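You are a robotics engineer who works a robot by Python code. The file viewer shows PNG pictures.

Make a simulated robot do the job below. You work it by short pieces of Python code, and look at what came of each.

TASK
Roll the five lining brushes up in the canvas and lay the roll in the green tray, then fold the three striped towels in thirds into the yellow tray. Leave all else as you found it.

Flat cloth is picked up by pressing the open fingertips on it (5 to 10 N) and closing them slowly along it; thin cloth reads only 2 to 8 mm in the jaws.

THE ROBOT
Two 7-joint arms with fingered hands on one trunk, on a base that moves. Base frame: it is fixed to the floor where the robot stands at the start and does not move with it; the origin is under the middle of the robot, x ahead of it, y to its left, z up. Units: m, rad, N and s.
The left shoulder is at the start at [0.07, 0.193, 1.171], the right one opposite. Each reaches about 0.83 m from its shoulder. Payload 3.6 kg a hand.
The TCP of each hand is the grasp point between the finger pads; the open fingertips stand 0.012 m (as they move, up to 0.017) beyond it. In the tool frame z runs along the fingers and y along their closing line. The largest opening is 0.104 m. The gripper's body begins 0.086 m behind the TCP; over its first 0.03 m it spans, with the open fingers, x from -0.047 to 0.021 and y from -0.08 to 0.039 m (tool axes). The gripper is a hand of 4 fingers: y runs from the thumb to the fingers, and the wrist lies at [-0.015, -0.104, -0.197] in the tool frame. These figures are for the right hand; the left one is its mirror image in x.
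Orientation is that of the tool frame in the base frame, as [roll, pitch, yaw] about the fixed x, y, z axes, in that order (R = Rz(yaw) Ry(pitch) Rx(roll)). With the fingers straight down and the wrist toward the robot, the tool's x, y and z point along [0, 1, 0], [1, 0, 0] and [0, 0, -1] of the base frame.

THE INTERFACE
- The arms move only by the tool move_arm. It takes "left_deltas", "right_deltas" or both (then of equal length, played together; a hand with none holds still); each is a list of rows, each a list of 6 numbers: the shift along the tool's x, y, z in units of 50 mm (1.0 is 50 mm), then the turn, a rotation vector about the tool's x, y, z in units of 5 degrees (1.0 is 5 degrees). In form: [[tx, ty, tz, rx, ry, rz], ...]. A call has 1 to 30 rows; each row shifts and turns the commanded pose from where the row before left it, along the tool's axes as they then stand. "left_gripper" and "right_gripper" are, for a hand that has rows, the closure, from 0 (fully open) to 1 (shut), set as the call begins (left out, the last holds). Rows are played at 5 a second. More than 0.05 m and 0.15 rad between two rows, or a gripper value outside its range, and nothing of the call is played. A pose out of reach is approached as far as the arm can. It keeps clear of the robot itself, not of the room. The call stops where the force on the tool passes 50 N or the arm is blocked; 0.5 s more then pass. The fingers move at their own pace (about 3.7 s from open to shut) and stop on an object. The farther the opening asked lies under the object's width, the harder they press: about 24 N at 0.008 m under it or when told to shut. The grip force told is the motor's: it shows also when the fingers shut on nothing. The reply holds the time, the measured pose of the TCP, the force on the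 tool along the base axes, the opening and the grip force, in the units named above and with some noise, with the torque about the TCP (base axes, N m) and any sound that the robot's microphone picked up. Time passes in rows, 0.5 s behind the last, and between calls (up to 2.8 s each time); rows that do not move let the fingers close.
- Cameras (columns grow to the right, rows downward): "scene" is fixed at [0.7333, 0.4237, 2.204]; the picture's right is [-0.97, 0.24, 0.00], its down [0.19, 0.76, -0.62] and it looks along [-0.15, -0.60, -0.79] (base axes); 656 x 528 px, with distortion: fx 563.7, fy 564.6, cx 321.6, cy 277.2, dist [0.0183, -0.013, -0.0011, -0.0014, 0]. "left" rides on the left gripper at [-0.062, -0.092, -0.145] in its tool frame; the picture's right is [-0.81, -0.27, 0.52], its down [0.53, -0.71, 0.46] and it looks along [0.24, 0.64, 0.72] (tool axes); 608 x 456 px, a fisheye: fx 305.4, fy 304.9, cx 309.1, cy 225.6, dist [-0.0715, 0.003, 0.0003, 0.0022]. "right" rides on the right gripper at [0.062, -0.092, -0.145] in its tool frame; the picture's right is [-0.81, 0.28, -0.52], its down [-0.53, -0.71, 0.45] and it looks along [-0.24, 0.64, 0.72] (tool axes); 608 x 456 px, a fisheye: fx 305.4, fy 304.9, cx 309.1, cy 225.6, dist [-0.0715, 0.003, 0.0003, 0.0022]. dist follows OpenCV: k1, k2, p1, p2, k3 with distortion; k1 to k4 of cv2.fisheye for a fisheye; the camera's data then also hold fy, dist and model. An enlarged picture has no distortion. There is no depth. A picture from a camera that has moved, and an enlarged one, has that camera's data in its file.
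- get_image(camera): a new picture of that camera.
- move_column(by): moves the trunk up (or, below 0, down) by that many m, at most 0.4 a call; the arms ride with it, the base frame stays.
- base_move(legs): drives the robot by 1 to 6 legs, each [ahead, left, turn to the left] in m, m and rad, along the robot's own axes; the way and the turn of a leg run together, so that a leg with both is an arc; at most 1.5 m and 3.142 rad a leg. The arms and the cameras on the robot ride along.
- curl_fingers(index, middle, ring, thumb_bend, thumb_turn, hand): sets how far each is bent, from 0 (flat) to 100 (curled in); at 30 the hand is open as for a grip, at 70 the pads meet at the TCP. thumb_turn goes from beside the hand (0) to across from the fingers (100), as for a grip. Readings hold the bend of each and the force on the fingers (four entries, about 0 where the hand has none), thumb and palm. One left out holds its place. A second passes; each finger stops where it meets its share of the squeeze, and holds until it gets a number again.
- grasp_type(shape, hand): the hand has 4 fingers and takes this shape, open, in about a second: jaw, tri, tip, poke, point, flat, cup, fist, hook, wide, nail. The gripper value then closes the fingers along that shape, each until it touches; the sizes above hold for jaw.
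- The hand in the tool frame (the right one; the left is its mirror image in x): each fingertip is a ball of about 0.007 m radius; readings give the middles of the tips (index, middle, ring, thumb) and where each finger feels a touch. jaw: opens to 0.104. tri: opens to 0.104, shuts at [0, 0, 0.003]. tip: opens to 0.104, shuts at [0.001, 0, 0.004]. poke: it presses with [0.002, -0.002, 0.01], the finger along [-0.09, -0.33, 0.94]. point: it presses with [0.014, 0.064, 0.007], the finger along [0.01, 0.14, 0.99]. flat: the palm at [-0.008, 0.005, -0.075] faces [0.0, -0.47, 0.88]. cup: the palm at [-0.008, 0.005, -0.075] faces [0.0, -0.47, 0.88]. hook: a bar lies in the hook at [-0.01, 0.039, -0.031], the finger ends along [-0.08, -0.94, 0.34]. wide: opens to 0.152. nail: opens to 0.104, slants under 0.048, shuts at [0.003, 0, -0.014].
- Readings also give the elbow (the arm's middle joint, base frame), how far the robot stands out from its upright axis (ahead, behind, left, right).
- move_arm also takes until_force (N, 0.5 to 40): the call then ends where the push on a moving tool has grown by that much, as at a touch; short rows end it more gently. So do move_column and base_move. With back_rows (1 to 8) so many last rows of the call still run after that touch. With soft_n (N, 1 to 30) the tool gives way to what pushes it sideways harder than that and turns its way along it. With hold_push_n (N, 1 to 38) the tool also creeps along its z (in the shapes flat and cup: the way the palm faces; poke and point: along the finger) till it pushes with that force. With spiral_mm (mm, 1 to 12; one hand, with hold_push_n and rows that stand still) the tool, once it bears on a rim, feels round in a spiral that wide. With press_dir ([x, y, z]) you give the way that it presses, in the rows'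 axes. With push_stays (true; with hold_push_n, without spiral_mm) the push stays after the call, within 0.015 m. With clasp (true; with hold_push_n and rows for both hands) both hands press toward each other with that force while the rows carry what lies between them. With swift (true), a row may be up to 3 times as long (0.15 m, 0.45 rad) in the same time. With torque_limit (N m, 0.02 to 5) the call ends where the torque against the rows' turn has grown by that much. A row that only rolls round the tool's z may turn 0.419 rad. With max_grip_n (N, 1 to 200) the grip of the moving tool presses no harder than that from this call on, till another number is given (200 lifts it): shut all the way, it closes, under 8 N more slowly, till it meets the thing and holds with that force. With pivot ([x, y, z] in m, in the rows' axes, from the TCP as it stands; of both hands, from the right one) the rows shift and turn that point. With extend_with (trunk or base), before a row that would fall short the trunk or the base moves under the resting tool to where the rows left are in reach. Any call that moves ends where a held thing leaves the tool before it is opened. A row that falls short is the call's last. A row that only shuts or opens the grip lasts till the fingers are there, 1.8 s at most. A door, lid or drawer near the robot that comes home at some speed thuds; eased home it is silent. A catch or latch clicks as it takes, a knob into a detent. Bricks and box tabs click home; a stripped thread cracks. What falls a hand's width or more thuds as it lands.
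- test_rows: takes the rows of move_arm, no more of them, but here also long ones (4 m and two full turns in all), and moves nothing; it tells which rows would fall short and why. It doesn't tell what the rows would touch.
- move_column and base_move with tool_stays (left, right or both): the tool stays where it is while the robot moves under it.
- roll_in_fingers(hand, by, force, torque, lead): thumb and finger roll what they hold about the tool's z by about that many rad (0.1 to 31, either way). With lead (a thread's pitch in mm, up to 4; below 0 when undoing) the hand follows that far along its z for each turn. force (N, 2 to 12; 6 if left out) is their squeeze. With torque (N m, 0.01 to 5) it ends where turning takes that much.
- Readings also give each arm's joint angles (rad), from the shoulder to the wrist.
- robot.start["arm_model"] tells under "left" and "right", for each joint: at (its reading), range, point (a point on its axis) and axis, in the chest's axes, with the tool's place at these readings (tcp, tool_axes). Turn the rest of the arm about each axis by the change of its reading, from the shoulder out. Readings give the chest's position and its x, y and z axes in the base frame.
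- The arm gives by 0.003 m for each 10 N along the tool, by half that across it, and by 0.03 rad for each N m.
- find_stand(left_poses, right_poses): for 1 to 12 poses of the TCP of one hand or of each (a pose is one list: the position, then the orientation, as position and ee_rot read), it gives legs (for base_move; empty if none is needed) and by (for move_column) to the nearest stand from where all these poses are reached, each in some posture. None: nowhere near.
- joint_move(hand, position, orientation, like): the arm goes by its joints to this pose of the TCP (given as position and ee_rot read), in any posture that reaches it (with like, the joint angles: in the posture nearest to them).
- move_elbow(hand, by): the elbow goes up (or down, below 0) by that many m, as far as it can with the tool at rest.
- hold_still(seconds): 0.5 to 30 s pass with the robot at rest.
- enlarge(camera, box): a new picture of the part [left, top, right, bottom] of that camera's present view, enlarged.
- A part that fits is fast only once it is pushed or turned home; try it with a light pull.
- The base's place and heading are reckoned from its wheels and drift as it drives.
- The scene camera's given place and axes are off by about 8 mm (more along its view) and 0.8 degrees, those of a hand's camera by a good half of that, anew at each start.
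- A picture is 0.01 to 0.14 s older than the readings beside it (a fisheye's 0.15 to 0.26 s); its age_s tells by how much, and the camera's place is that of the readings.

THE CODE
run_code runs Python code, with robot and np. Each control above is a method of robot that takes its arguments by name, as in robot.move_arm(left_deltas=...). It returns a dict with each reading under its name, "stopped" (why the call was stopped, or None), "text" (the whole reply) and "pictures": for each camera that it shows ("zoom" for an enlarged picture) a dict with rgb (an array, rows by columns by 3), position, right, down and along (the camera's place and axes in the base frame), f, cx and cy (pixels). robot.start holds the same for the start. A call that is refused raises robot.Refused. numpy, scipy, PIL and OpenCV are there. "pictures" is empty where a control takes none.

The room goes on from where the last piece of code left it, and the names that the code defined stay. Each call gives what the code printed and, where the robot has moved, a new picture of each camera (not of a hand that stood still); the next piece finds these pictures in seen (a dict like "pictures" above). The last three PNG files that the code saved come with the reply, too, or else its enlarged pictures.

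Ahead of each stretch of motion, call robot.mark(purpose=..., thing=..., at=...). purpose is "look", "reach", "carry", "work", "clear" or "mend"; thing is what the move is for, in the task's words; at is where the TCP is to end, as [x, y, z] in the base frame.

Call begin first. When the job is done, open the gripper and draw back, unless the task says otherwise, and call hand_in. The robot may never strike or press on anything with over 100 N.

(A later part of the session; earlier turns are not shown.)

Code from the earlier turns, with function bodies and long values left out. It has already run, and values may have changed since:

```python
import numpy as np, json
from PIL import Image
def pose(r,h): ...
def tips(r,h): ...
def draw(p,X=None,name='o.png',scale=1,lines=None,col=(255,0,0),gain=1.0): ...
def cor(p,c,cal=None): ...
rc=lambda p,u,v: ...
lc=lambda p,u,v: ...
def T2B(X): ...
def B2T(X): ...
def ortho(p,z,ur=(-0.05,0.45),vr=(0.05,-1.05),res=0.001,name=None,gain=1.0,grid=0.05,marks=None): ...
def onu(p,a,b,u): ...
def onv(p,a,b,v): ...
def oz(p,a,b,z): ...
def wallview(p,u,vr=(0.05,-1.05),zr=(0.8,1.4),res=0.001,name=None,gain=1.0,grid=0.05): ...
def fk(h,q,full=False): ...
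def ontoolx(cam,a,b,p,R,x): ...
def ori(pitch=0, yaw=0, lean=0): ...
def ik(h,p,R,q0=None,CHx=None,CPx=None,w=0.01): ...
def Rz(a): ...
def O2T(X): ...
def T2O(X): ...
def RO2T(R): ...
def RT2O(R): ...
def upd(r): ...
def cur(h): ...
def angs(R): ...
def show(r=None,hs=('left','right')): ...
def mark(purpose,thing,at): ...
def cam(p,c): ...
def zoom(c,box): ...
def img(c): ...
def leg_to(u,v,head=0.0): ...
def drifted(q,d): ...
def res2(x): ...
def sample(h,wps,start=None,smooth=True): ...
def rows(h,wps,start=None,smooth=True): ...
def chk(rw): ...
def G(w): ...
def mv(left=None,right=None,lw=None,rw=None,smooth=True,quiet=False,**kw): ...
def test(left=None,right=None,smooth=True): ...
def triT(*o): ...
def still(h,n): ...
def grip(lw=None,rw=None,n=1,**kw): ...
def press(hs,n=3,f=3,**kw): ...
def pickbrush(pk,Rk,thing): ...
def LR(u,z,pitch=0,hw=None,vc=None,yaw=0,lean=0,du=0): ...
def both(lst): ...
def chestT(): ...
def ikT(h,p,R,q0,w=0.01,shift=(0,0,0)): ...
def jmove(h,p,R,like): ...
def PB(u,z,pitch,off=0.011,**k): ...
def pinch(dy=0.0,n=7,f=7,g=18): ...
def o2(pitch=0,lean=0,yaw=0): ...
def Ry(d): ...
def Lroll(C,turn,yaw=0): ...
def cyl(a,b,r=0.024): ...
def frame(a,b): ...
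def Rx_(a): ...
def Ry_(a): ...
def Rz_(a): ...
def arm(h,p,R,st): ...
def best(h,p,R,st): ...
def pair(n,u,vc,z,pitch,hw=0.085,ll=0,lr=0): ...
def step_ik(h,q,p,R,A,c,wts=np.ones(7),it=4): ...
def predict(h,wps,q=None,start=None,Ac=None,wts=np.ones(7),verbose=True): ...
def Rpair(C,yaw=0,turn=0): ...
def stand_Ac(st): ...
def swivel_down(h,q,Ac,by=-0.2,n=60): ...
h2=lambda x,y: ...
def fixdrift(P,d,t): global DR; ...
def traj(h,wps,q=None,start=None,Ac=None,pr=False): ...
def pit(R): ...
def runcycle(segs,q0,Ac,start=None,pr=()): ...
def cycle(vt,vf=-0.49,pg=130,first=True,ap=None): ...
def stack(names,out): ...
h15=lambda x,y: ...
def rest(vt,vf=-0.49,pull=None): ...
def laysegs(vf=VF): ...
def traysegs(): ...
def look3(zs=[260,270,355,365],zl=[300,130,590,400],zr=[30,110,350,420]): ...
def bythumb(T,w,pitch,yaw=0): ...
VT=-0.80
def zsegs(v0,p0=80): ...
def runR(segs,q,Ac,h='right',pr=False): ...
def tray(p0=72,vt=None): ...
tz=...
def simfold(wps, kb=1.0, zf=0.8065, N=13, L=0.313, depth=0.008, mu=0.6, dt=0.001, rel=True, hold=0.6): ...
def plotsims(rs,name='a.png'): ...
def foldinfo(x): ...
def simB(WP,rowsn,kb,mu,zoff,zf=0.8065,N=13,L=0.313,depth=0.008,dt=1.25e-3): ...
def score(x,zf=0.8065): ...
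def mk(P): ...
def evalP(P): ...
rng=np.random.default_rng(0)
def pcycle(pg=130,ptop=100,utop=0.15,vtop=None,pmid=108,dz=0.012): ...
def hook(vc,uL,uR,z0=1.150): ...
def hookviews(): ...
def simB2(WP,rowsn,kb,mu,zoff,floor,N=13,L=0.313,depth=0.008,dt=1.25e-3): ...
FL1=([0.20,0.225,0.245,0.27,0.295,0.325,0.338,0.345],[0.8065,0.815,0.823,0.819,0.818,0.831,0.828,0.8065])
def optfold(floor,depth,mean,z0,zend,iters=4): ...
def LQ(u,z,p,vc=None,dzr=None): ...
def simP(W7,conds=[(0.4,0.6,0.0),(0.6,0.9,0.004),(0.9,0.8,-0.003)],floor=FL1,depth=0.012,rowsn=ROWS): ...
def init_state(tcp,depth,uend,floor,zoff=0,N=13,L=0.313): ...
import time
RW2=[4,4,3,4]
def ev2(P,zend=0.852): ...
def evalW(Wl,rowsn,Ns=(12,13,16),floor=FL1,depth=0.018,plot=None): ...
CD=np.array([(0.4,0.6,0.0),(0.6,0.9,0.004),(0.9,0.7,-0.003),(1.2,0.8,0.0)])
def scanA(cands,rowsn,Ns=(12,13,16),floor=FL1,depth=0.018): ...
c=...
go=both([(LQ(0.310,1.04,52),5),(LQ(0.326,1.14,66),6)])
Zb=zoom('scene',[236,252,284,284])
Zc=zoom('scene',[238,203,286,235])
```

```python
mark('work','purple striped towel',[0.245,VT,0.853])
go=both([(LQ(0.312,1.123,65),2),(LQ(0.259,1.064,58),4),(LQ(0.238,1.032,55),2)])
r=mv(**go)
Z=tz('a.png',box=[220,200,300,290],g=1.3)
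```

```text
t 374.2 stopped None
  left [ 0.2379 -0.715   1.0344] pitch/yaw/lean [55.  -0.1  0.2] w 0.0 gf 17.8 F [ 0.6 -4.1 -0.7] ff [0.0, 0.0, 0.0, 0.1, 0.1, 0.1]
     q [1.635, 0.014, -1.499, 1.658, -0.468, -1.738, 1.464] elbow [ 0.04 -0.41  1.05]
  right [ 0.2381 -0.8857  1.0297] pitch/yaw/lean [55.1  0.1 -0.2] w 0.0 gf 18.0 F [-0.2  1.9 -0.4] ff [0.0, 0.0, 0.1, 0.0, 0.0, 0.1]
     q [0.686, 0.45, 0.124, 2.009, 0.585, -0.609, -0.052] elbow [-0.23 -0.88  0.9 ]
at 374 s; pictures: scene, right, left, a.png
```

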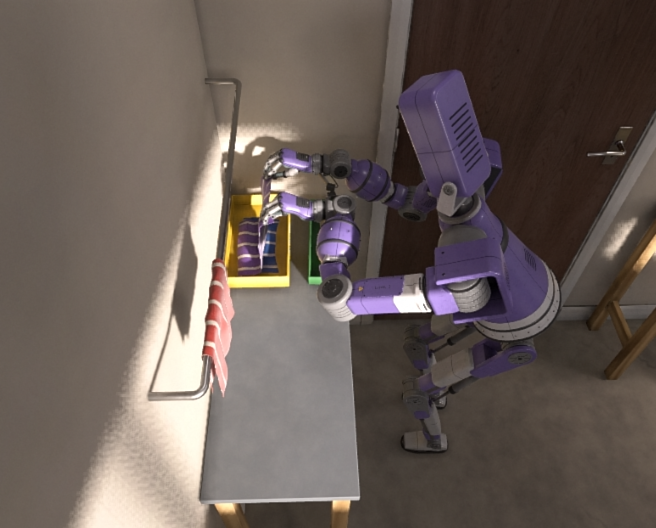

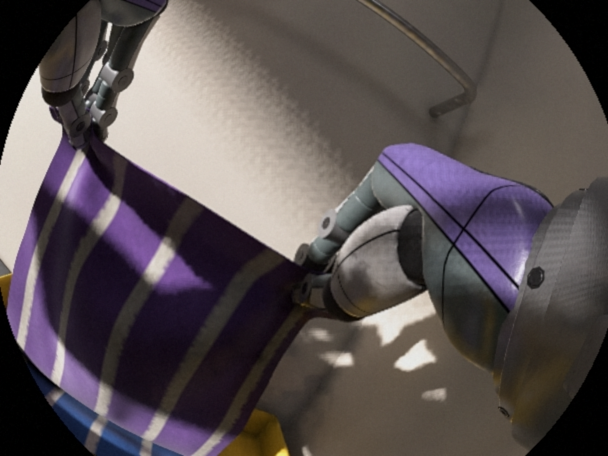

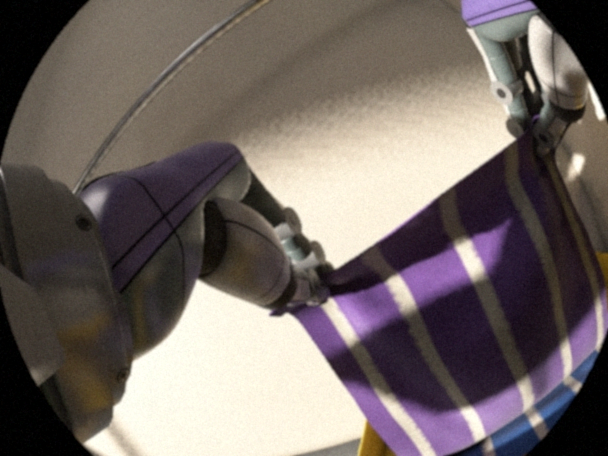

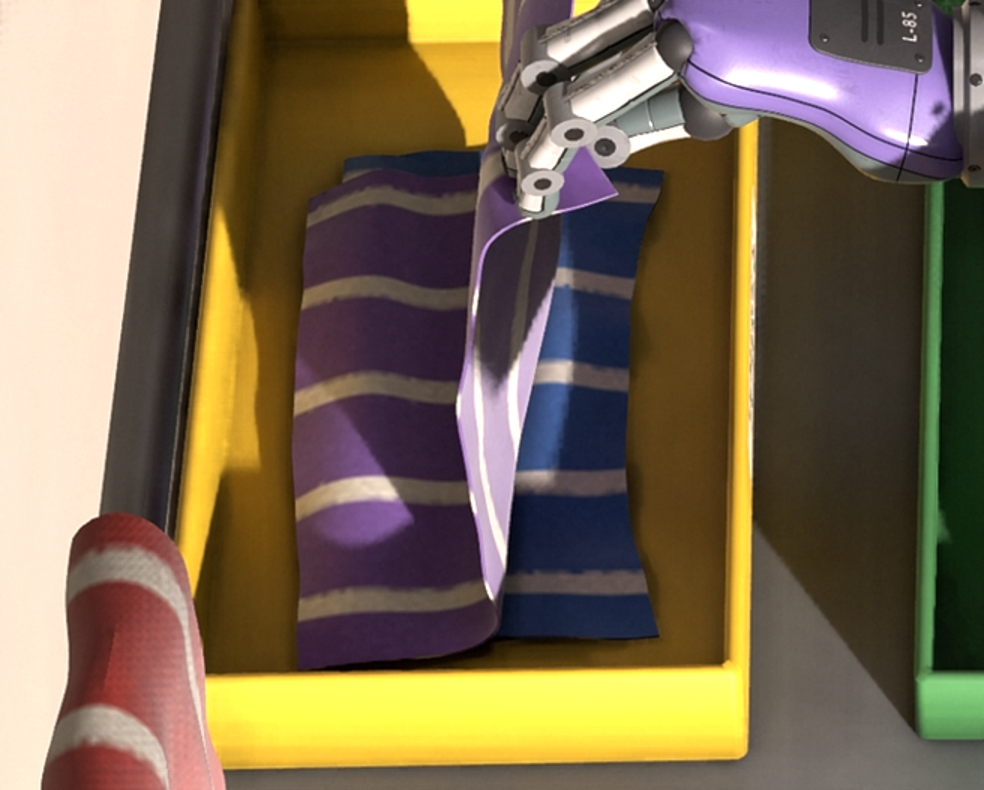

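```python
for px,z in [((298,668),0.812),((293,440),0.82),((308,200),0.822),((497,630),0.825)]: print(px,oz(Z,*h15(*px),z).round(3))
go=both([(LQ(0.216,1.0,52),3)])
r=mv(**go)
Z=tz('a.png',box=[220,200,300,290],g=1.3)
```

```text
(298, 668) [ 0.34  -0.67   0.812]
(293, 440) [ 0.347 -0.77   0.82 ]
(308, 200) [ 0.35  -0.888  0.822]
(497, 630) [ 0.268 -0.675  0.825]
t 377.1 stopped None
  left [ 0.2164 -0.7144  1.0021] pitch/yaw/lean [52.1 -0.1  0.1] w 0.0 gf 18.3 F [ 0.4 -3.9 -0.8] ff [0.0, 0.0, 0.0, 0.0, 0.0, 0.0]
     q [1.567, 0.009, -1.518, 1.686, -0.487, -1.775, 1.475] elbow [ 0.03 -0.41  1.03]
  right [ 0.2162 -0.885   0.9973] pitch/yaw/lean [51.9  0.1 -0.1] w 0.0 gf 17.9 F [-0.3  2.   0. ] ff [0.0, 0.0, 0.1, 0.0, 0.0, 0.1]
     q [0.583, 0.457, 0.147, 2.051, 0.59, -0.607, -0.051] elbow [-0.26 -0.88  0.9 ]
at 377 s; pictures: scene, right, left, a.png
```

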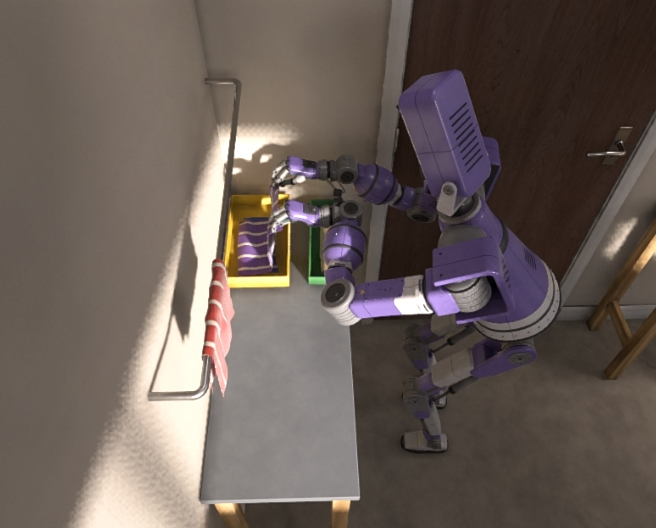

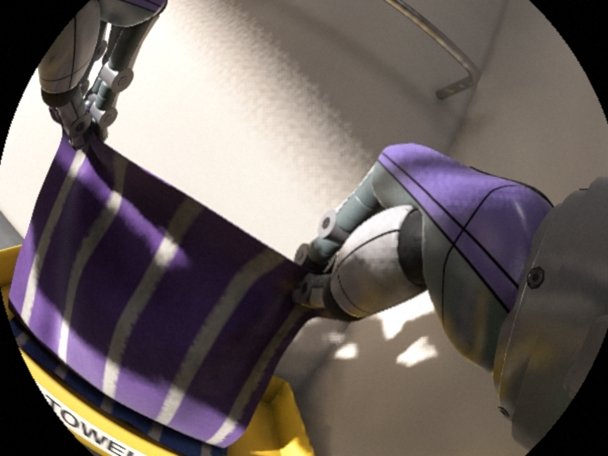

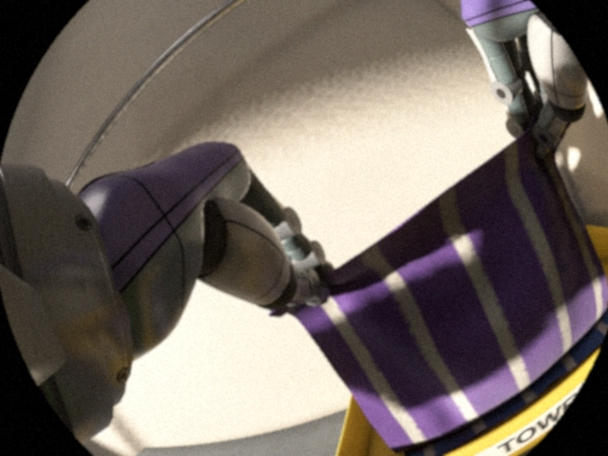

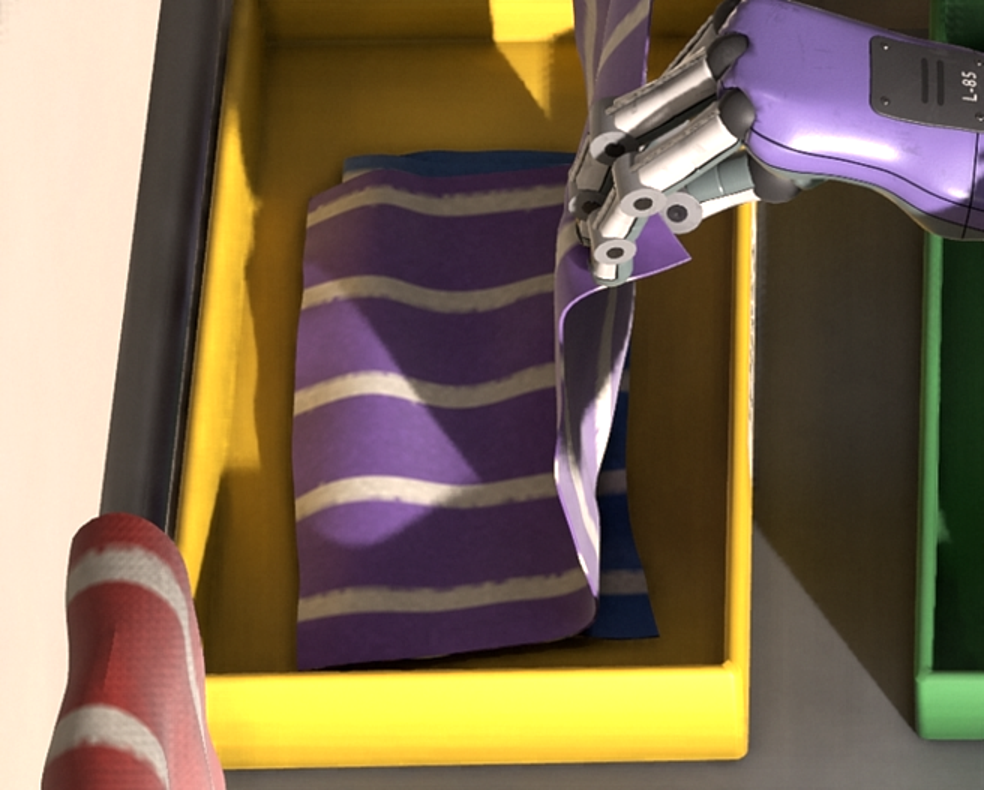

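```python
for px,z in [((298,668),0.812),((597,605),0.835),((560,642),0.815)]: print(px,oz(Z,*h15(*px),z).round(3))
FL1b=([0.2,0.225,0.245,0.27,0.295,0.322,0.336,0.345],[0.8065,0.813,0.821,0.817,0.817,0.828,0.825,0.8065])
CD=np.array([(0.5,0.6,0.0),(0.8,0.9,0.003),(1.1,0.7,-0.002)])
def st0(N,tcp,depth,uend,floor,flat):
    l=0.313/N;a=np.radians(50);d=np.array([np.sin(a),-np.cos(a)]);c=np.array(tcp)+0.004*d;G0,G1=c-depth*d,c+(l-depth)*d
    us=np.linspace(uend,uend-flat,30);fl=([a_+(0.006 if a_>0.33 else 0) for a_ in floor[0]],floor[1])
    path=np.r_[np.c_[us,np.interp(us,*fl)+0.001],[[uend-flat-0.014,0.835],[uend-flat-0.016,0.88],G1]]
    s=np.r_[0,np.cumsum(np.linalg.norm(np.diff(path,axis=0),axis=1))];t=np.linspace(0,s[-1],N)
    x=np.c_[np.interp(t,s,path[:,0]),np.interp(t,s,path[:,1])][::-1]
    return np.r_[[G0],x],s[-1]/((N-1)*l)
X0={}
for N in(12,13,15):
    l=0.313/N;x,ratio=st0(N,(0.216,1.0),0.018,0.346,FL1b,0.097)
    W_=np.repeat(np.array([(0.216,1.0,52)]*2,float)[None],len(CD),0)
    _,sn=simB3(W_,[4],CD[:,0]*(0.0241/l)**2,CD[:,1],CD[:,2],FL1b,x0=np.repeat(x[None],len(CD),0),N=N,depth=0.018,dt=1e-3);X0[N]=sn[-1];print(N,ratio,sn[-1][:,-1].round(3).tolist(),sn[-1][:,4:,0].min(1).round(3))
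def ev3(P,floor,start,zend,X0,depth=0.018):
    P=np.atleast_2d(P);n=len(P);W_=np.zeros((n,5,3));W_[:,:,2]=[52,45,35,28,22];W_[:,0,:2]=start;W_[:,1:4,:2]=P[:,:6].reshape(-1,3,2);W_[:,4,0]=P[:,6];W_[:,4,1]=zend
    W_=np.repeat(W_,len(CD),0);C=np.tile(CD,(n,1));S_=[];out=[]
    for N in X0:
        l=0.313/N;x,sn=simB3(W_,RW2,C[:,0]*(0.0241/l)**2,C[:,1],C[:,2],floor,x0=np.tile(X0[N],(n,1,1)),N=N,depth=depth,dt=1e-3 if N>13 else 1.25e-3)
        s_=np.linspace(0,3,N+1);tr=np.abs((s_+1)%2-1)*0.313/3;rr=x[...,0]-tr;rr=rr-rr.mean(1,keepdims=True);hh=x[...,1]-np.interp(np.clip(x[...,0],0.23,0.335),*floor)
        S_.append((np.sqrt((rr**2).mean(1))+0.4*np.abs(hh).mean(1)+0.1*hh.max(1)).reshape(n,-1));out+=[(str((N,*CD[i])),(x[i],sn[:,i])) for i in range(len(CD))]
    sc=np.hstack(S_);return sc.mean(1)+0.5*sc.max(1),out
mean=np.array([0.297,0.969,0.329,0.924,0.295,0.896,0.26]);sig=np.array([0.008,0.006,0.008,0.006,0.006,0.006,0.006])
t0=time.time()
for it in range(3):
    P=mean+sig*rng.standard_normal((30,7));P[0]=mean;sc,_=ev3(P,FL1b,(0.216,1.0),0.856,X0);o=np.argsort(sc)[:8];print(it,sc[0].round(4),sc[o[0]].round(4),np.median(sc).round(4),round(time.time()-t0));mean=P[o].mean(0);sig=0.6*sig+0.4*P[o].std(0)
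sc,out=ev3(mean,FL1b,(0.216,1.0),0.856,X0);print(mean.round(3),sc);plotsims(out)
for s in out: print(s[0],foldinfo(s[1][0]))
M3=mean
```

```text
(298, 668) [ 0.34  -0.67   0.812]
(597, 605) [ 0.232 -0.677  0.835]
(560, 642) [ 0.247 -0.677  0.815]
12 0.98045741790676 [[0.351, 0.809], [0.351, 0.815], [0.357, 0.819]] [0.226 0.227 0.222]
13 0.9784997802486816 [[0.35, 0.811], [0.353, 0.818], [0.354, 0.818]] [0.226 0.225 0.222]
15 0.9755498324615123 [[0.352, 0.814], [0.353, 0.818], [0.354, 0.818]] [0.224 0.223 0.219]
0 0.0475 0.0215 0.0454 11
1 0.0374 0.019 0.04 22
2 0.0219 0.0168 0.0228 33
[0.316 0.972 0.336 0.931 0.298 0.891 0.262] [0.0195]
(12, np.float64(0.5), np.float64(0.6), np.float64(0.0)) ('turns [4, 8]  u 0.254..0.356 ends 0.256 0.351  top 0.832', array([0.356, 0.254]))
(12, np.float64(0.8), np.float64(0.9), np.float64(0.003)) ('turns [4, 8]  u 0.246..0.352 ends 0.246 0.352  top 0.845', array([0.341, 0.251]))
(12, np.float64(1.1), np.float64(0.7), np.float64(-0.002)) ('turns [4, 8]  u 0.254..0.356 ends 0.254 0.356  top 0.843', array([0.354, 0.254]))
(13, np.float64(0.5), np.float64(0.6), np.float64(0.0)) ('turns [4, 8]  u 0.235..0.350 ends 0.235 0.350  top 0.829', array([0.331, 0.236]))
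(13, np.float64(0.8), np.float64(0.9), np.float64(0.003)) ('turns [4, 8]  u 0.234..0.353 ends 0.234 0.353  top 0.834', array([0.328, 0.235]))
(13, np.float64(1.1), np.float64(0.7), np.float64(-0.002)) ('turns [4, 8]  u 0.236..0.354 ends 0.236 0.354  top 0.842', array([0.326, 0.236]))
(15, np.float64(0.5), np.float64(0.6), np.float64(0.0)) ('turns [5, 10]  u 0.252..0.354 ends 0.254 0.352  top 0.831', array([0.354, 0.252]))
(15, np.float64(0.8), np.float64(0.9), np.float64(0.003)) ('turns [5, 10]  u 0.252..0.353 ends 0.253 0.353  top 0.842', array([0.349, 0.252]))
(15, np.float64(1.1), np.float64(0.7), np.float64(-0.002)) ('turns [5, 10]  u 0.253..0.355 ends 0.254 0.355  top 0.844', array([0.35 , 0.253]))
at 377 s; pictures: a.png
```

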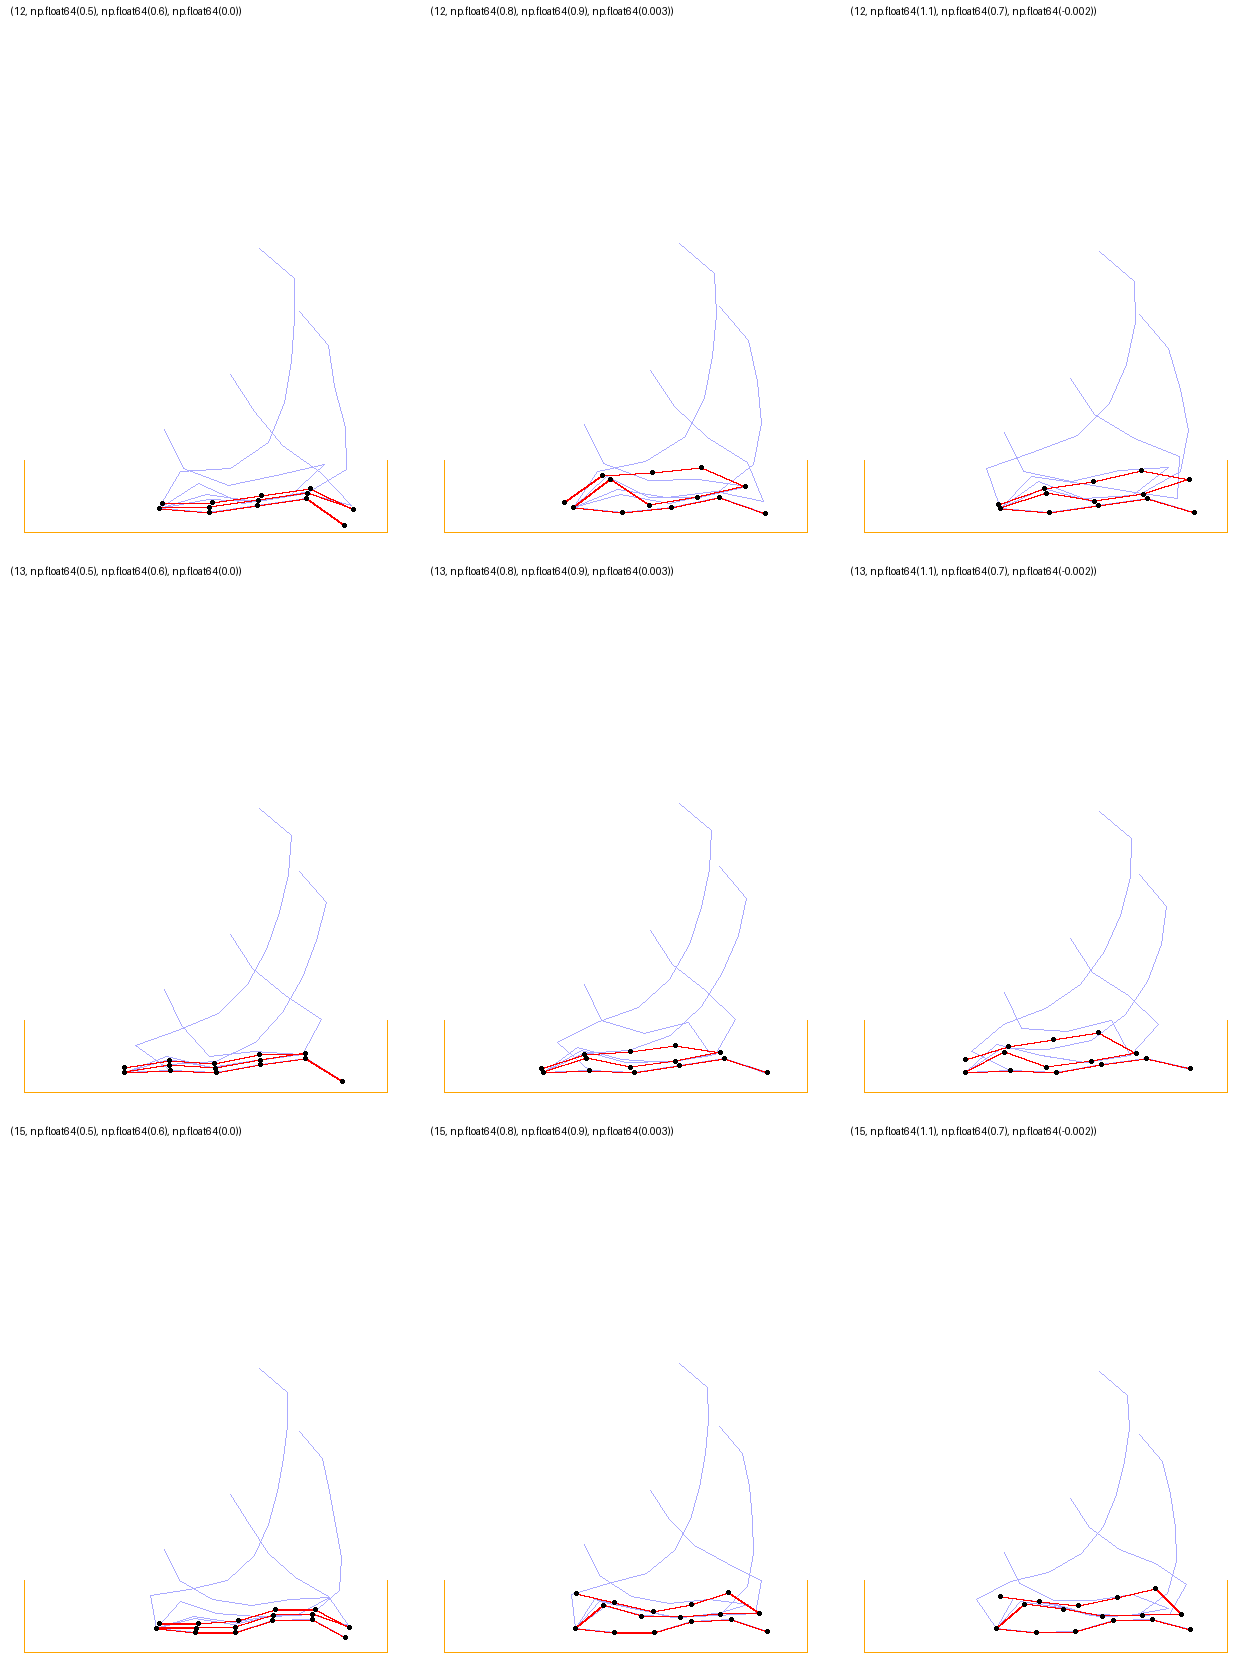

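```python
go=both([(LQ(0.303,0.971,45),5),(LQ(0.332,0.927,35),4)])
r=mv(**go)
Z=tz('a.png',box=[220,200,300,290],g=1.4)
Zb=zoom('scene',[232,240,288,280]);Image.fromarray(np.clip(Zb['rgb']*2.0,0,255).astype(np.uint8)).resize((984,790),Image.BICUBIC).save('b.png')
```

```text
t 380.5 stopped None
  left [ 0.3315 -0.7156  0.9297] pitch/yaw/lean [35.2  0.4 -0.3] w 0.0 gf 17.7 F [-0.2 -1.9 -0.4] ff [0.0, 0.0, 0.0, 0.1, 0.0, 0.0]
     q [1.662, -0.04, -1.464, 1.171, -0.101, -1.339, 1.55] elbow [ 0.04 -0.43  1.06]
  right [ 0.3323 -0.8852  0.925 ] pitch/yaw/lean [34.9 -0.2  0.2] w 0.0 gf 18.1 F [-0.8  0.4  0.1] ff [0.0, 0.1, 0.0, 0.1, 0.1, 0.0]
     q [1.012, 0.389, -0.096, 1.487, 0.525, -0.73, -0.096] elbow [-0.14 -0.87  0.94]
at 381 s; pictures: scene, right, left, a.png, b.png
```

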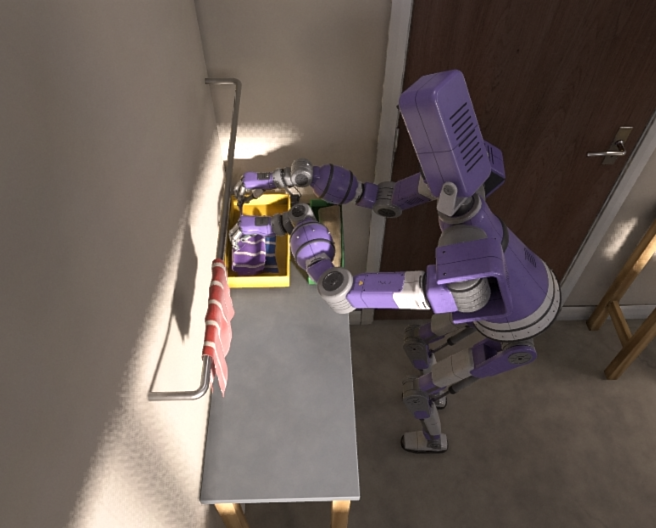

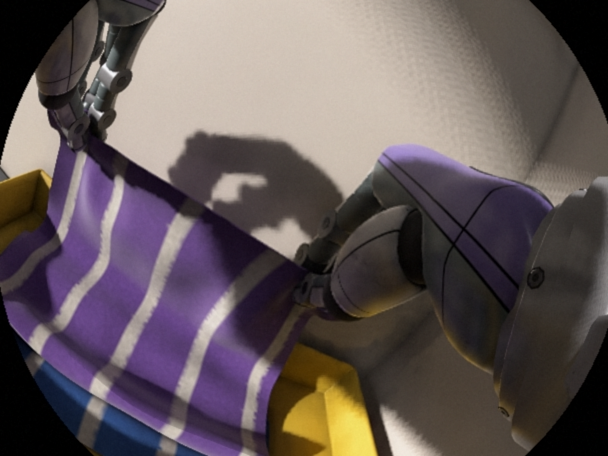

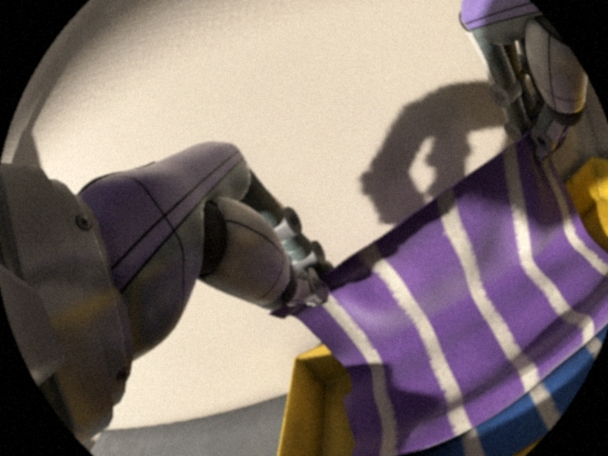

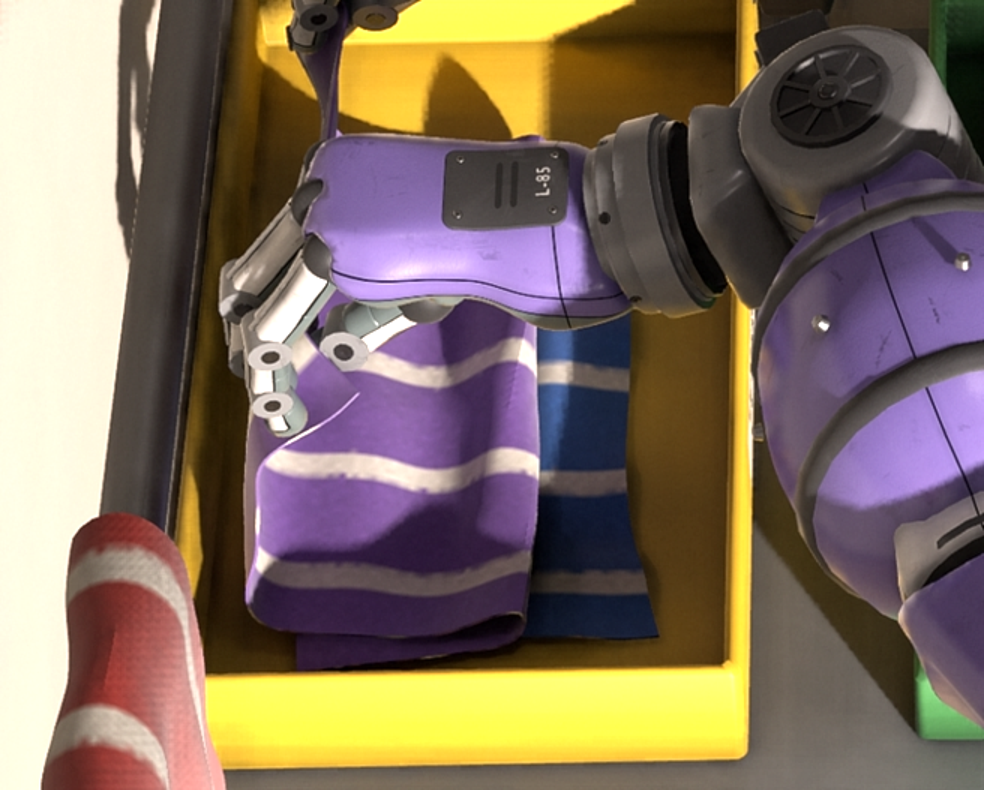

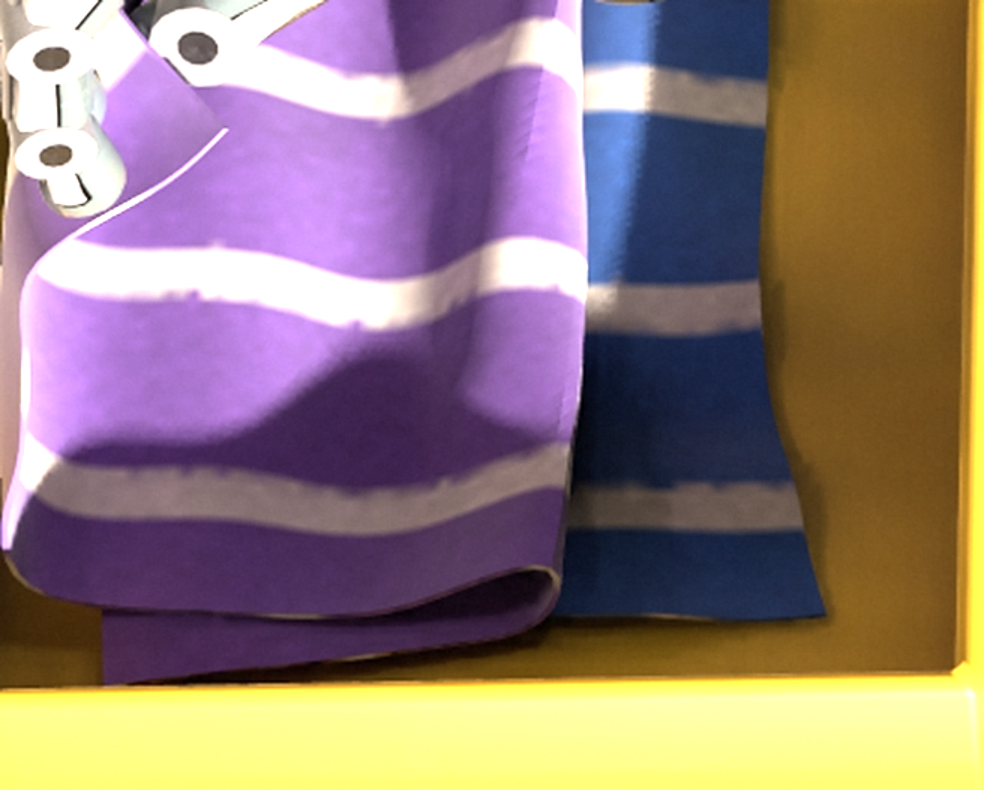

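```python
go=both([(LQ(0.302,0.894,28),3),(LQ(0.266,0.86,22,dzr=-0.002),4)])
r=mv(**go)
Z=tz('a.png',box=[220,200,300,290],g=1.4)
Zb=zoom('scene',[228,240,284,280]);Image.fromarray(np.clip(Zb['rgb']*2.0,0,255).astype(np.uint8)).resize((984,790),Image.BICUBIC).save('b.png')
```

```text
t 382.5 stopped None
  left [ 0.2664 -0.7147  0.8612] pitch/yaw/lean [21.6 -0.3  0.1] w 0.0 gf 18.2 F [ 0.2 -2.2 -0.5] ff [0.1, 0.0, 0.0, 0.1, 0.0, 0.0]
     q [1.571, -0.012, -1.463, 1.297, 0.052, -1.431, 1.517] elbow [ 0.03 -0.42  1.03]
  right [ 0.2658 -0.8853  0.8591] pitch/yaw/lean [22.4  0.1  0. ] w 0.0 gf 17.3 F [-0.4  1.2  0. ] ff [0.0, 0.1, 0.1, 0.1, 0.0, 0.0]
     q [0.855, 0.433, -0.068, 1.623, 0.517, -0.922, -0.056] elbow [-0.18 -0.87  0.92]
at 383 s; pictures: scene, right, left, a.png, b.png
```

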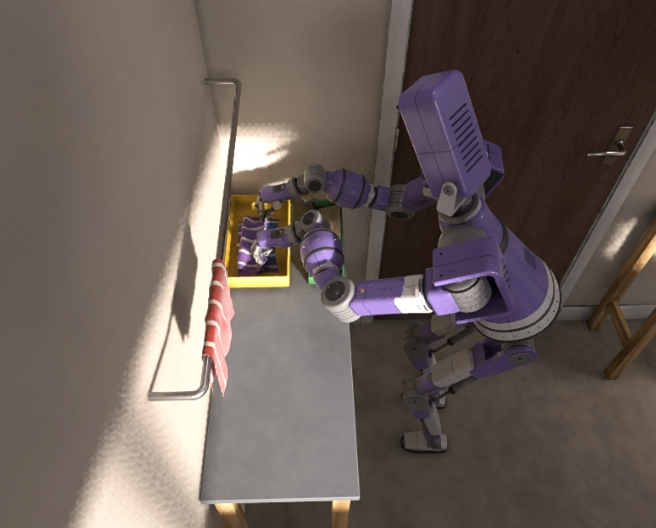

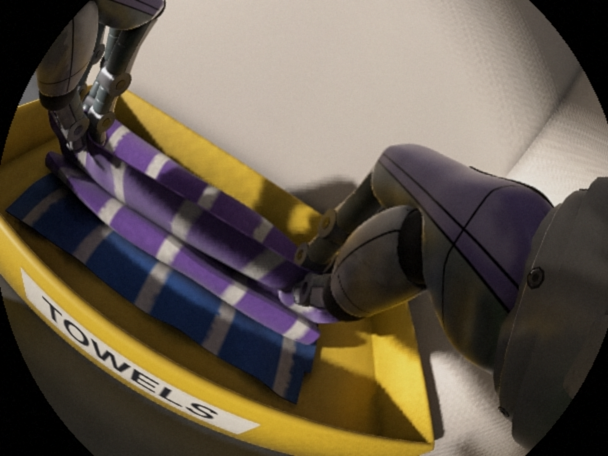

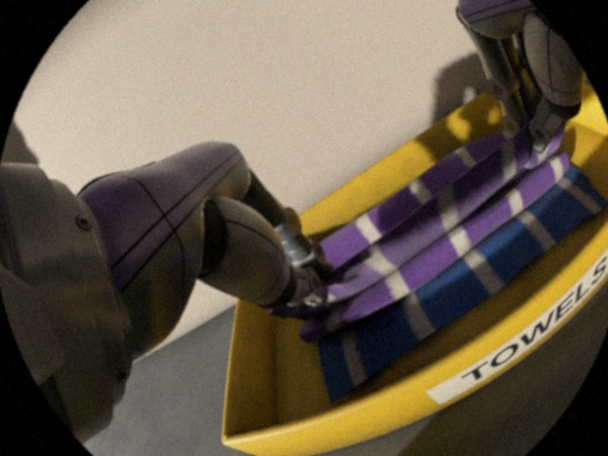

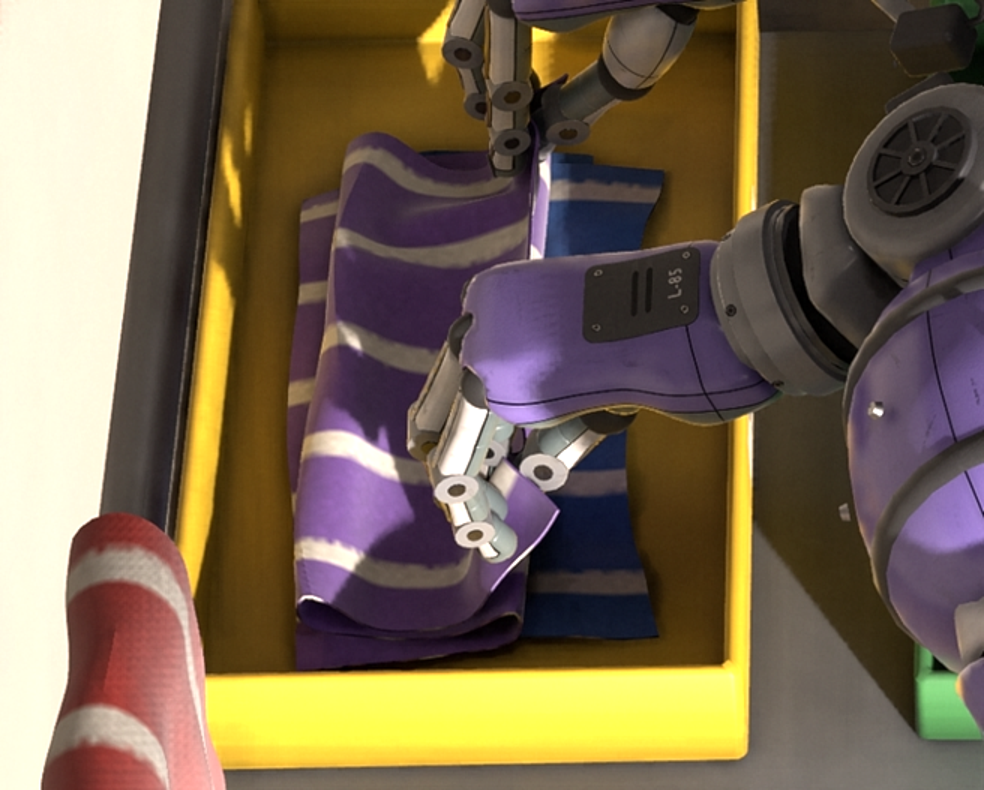

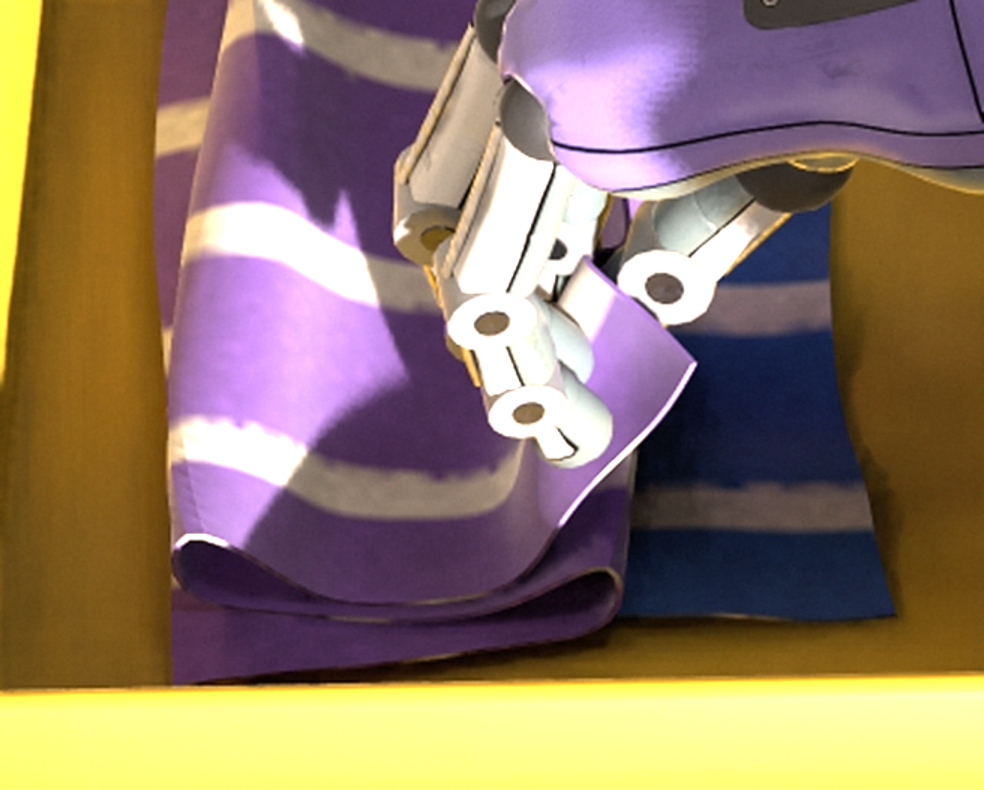

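```python
r=mv(**both([(LQ(0.255,0.857,18,dzr=-0.001),2)]),quiet=True)
mark('clear','purple striped towel',[0.235,VT,0.94])
go=both([(LQ(0.253,0.858,16,dzr=0),2),(LQ(0.247,0.862,12,dzr=0),4),(LQ(0.236,0.883,14,dzr=0),2),(LQ(0.235,0.94,26,dzr=0),3)])
r=mv(**go,lw=0.036,rw=0.036)
Z=tz('a.png',box=[220,200,300,290],g=1.4)
Zb=zoom('scene',[228,240,284,280]);Image.fromarray(np.clip(Zb['rgb']*2.0,0,255).astype(np.uint8)).resize((984,790),Image.BICUBIC).save('b.png')
```

```text
t 386.1 stopped None
  left [ 0.2349 -0.7144  0.9401] pitch/yaw/lean [25.7 -0.3 -0.3] w 0.0356 gf 0.1 F [-0.1 -1.4 -0.8] ff [0.0, 0.1, 0.1, 0.0, 0.1, 0.0]
     q [1.662, 0.023, -1.445, 1.559, 0.072, -1.66, 1.51] elbow [ 0.04 -0.41  1.06]
  right [ 0.2343 -0.8853  0.94  ] pitch/yaw/lean [25.9 -0.   0. ] w 0.0364 gf 0.0 F [-0.5 -0.   0.5] ff [0.0, 0.0, 0.1, 0.1, 0.0, 0.1]
     q [0.829, 0.499, 0.01, 1.89, 0.545, -1.096, 0.035] elbow [-0.19 -0.89  0.92]
at 386 s; pictures: scene, right, left, a.png, b.png
```

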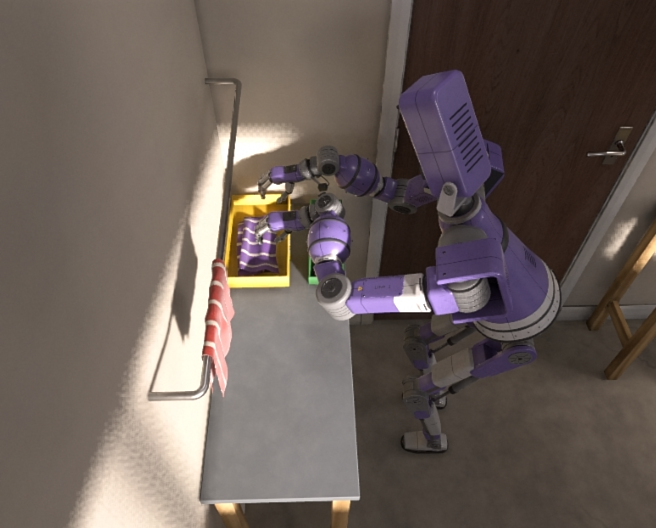

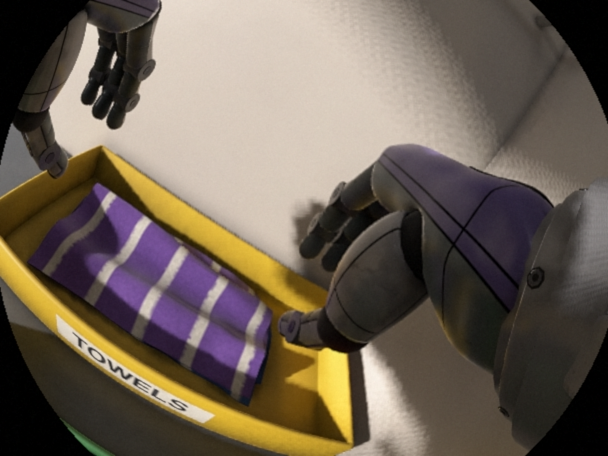

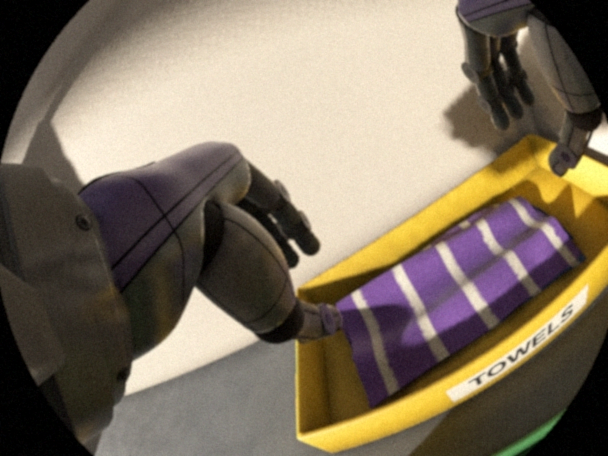

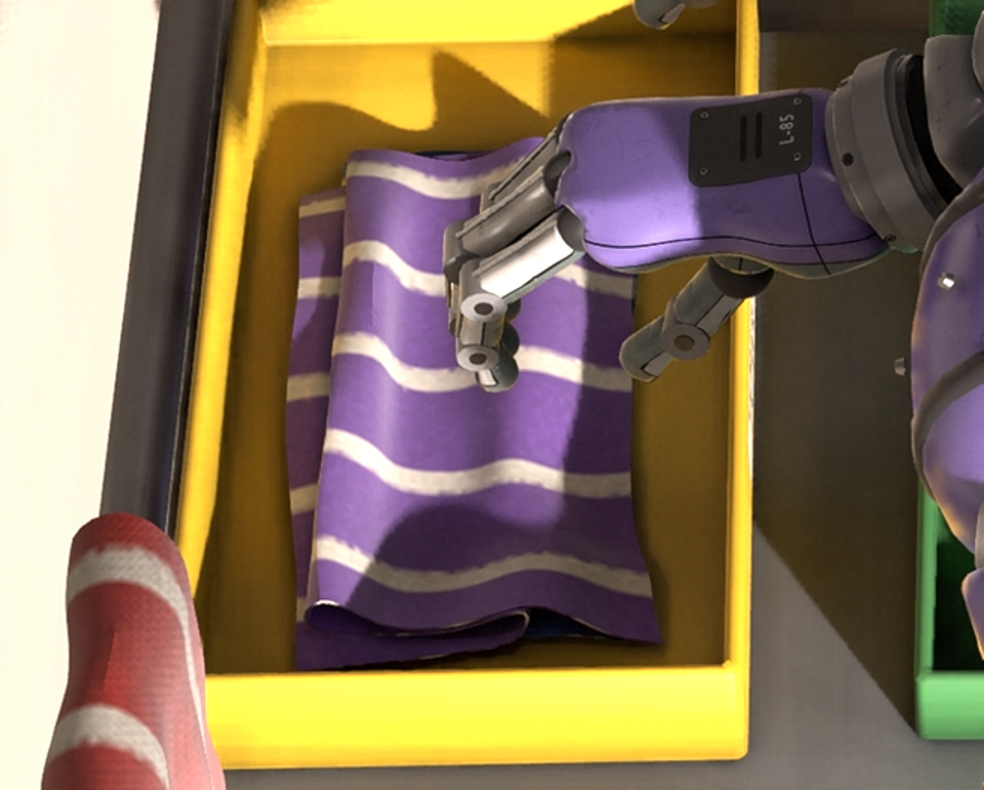

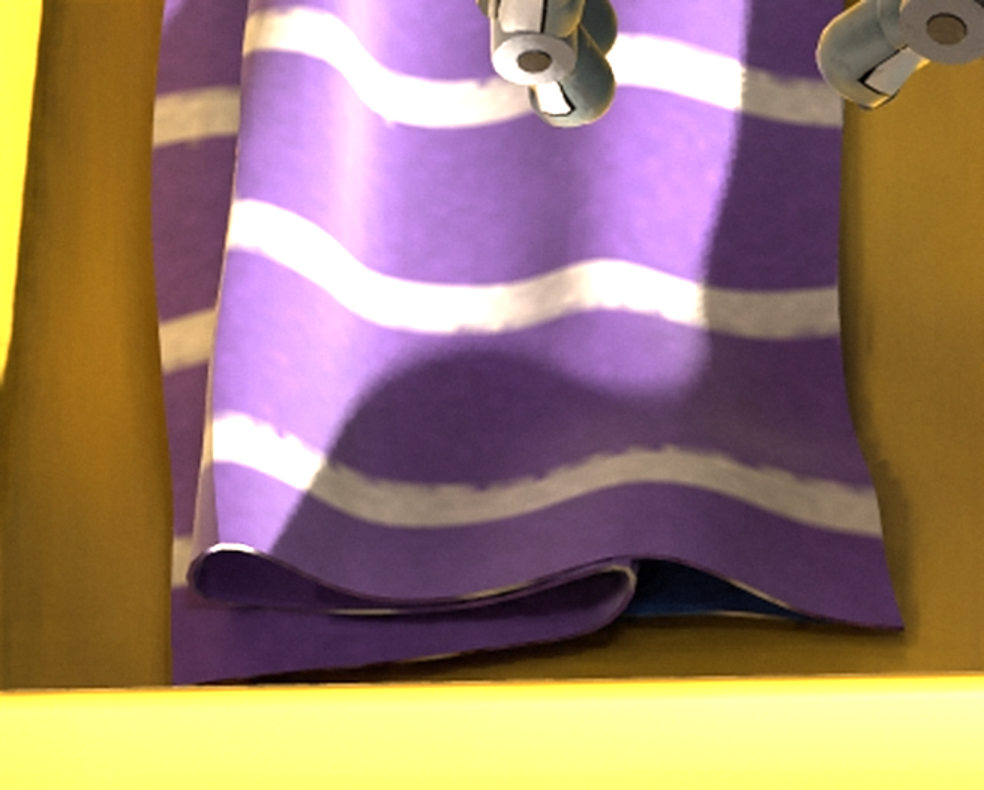

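```python
prof=[(173,684),(300,672),(420,660),(530,643),(600,628),(628,606),(636,582),(622,565),(590,568),(530,592),(450,612),(370,614),(280,606),(215,601),(193,588),(190,570),(205,550),(235,546),(280,565),(340,593),(410,602),(480,592),(560,570),(620,556),(670,560),(740,592),(810,620),(860,627),(903,629)]
Pp=np.array([onv(Zb,*h15(*p),-0.675) for p in prof]);s=np.r_[0,np.cumsum(np.linalg.norm(np.diff(Pp,axis=0),axis=1))]
for p,a,b in zip(prof,Pp,s): print(p,a.round(3),round(b,3))
ZL=zoom('left',[320,170,608,430]);ZR=zoom('right',[10,160,300,420]);ZS=zoom('scene',[228,205,292,285])
kw=dict(ur=(0.17,0.39),vr=(-0.63,-0.97),res=0.0004,grid=0.02)
ortho(ZS,0.83,name='a.png',gain=1.5,**kw)
Image.fromarray(np.clip(ZL['rgb']*1.6,0,255).astype(np.uint8)).resize((912,912),Image.BICUBIC).save('b.png')
Image.fromarray(np.clip(ZR['rgb']*1.6,0,255).astype(np.uint8)).resize((912,912),Image.BICUBIC).save('c.png')
print(ZL['rgb'].shape,ZR['rgb'].shape,B2T(ZL['position']),B2T(ZR['position']),B2T(ZS['position']))
```

```text
(173, 684) [ 0.341 -0.675  0.804] 0.0
(300, 672) [ 0.318 -0.675  0.806] 0.023
(420, 660) [ 0.297 -0.675  0.809] 0.045
(530, 643) [ 0.277 -0.675  0.813] 0.065
(600, 628) [ 0.264 -0.675  0.817] 0.079
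(628, 606) [ 0.259 -0.675  0.823] 0.087
(636, 582) [ 0.257 -0.675  0.83 ] 0.094
(622, 565) [ 0.259 -0.675  0.835] 0.099
(590, 568) [ 0.264 -0.675  0.834] 0.105
(530, 592) [ 0.275 -0.675  0.828] 0.118
(450, 612) [ 0.29  -0.675  0.823] 0.134
(370, 614) [ 0.304 -0.675  0.822] 0.148
(280, 606) [ 0.32  -0.675  0.825] 0.164
(215, 601) [ 0.331 -0.675  0.827] 0.175
(193, 588) [ 0.335 -0.675  0.831] 0.18
(190, 570) [ 0.334 -0.675  0.836] 0.185
(205, 550) [ 0.331 -0.675  0.842] 0.192
(235, 546) [ 0.326 -0.675  0.843] 0.197
(280, 565) [ 0.319 -0.675  0.837] 0.206
(340, 593) [ 0.309 -0.675  0.829] 0.219
(410, 602) [ 0.297 -0.675  0.826] 0.231
(480, 592) [ 0.284 -0.675  0.828] 0.244
(560, 570) [ 0.27  -0.675  0.834] 0.26
(620, 556) [ 0.259 -0.675  0.837] 0.271
(670, 560) [ 0.25  -0.675  0.836] 0.28
(740, 592) [ 0.238 -0.675  0.827] 0.295
(810, 620) [ 0.227 -0.675  0.818] 0.31
(860, 627) [ 0.218 -0.675  0.816] 0.319
(903, 629) [ 0.21  -0.675  0.815] 0.326
(608, 608, 3) (608, 608, 3) [ 0.0895 -0.7709  1.0297] [ 0.0914 -0.8248  1.0292] [0.0921 0.4157 2.2001]
at 386 s; pictures: a.png, b.png, c.png
```

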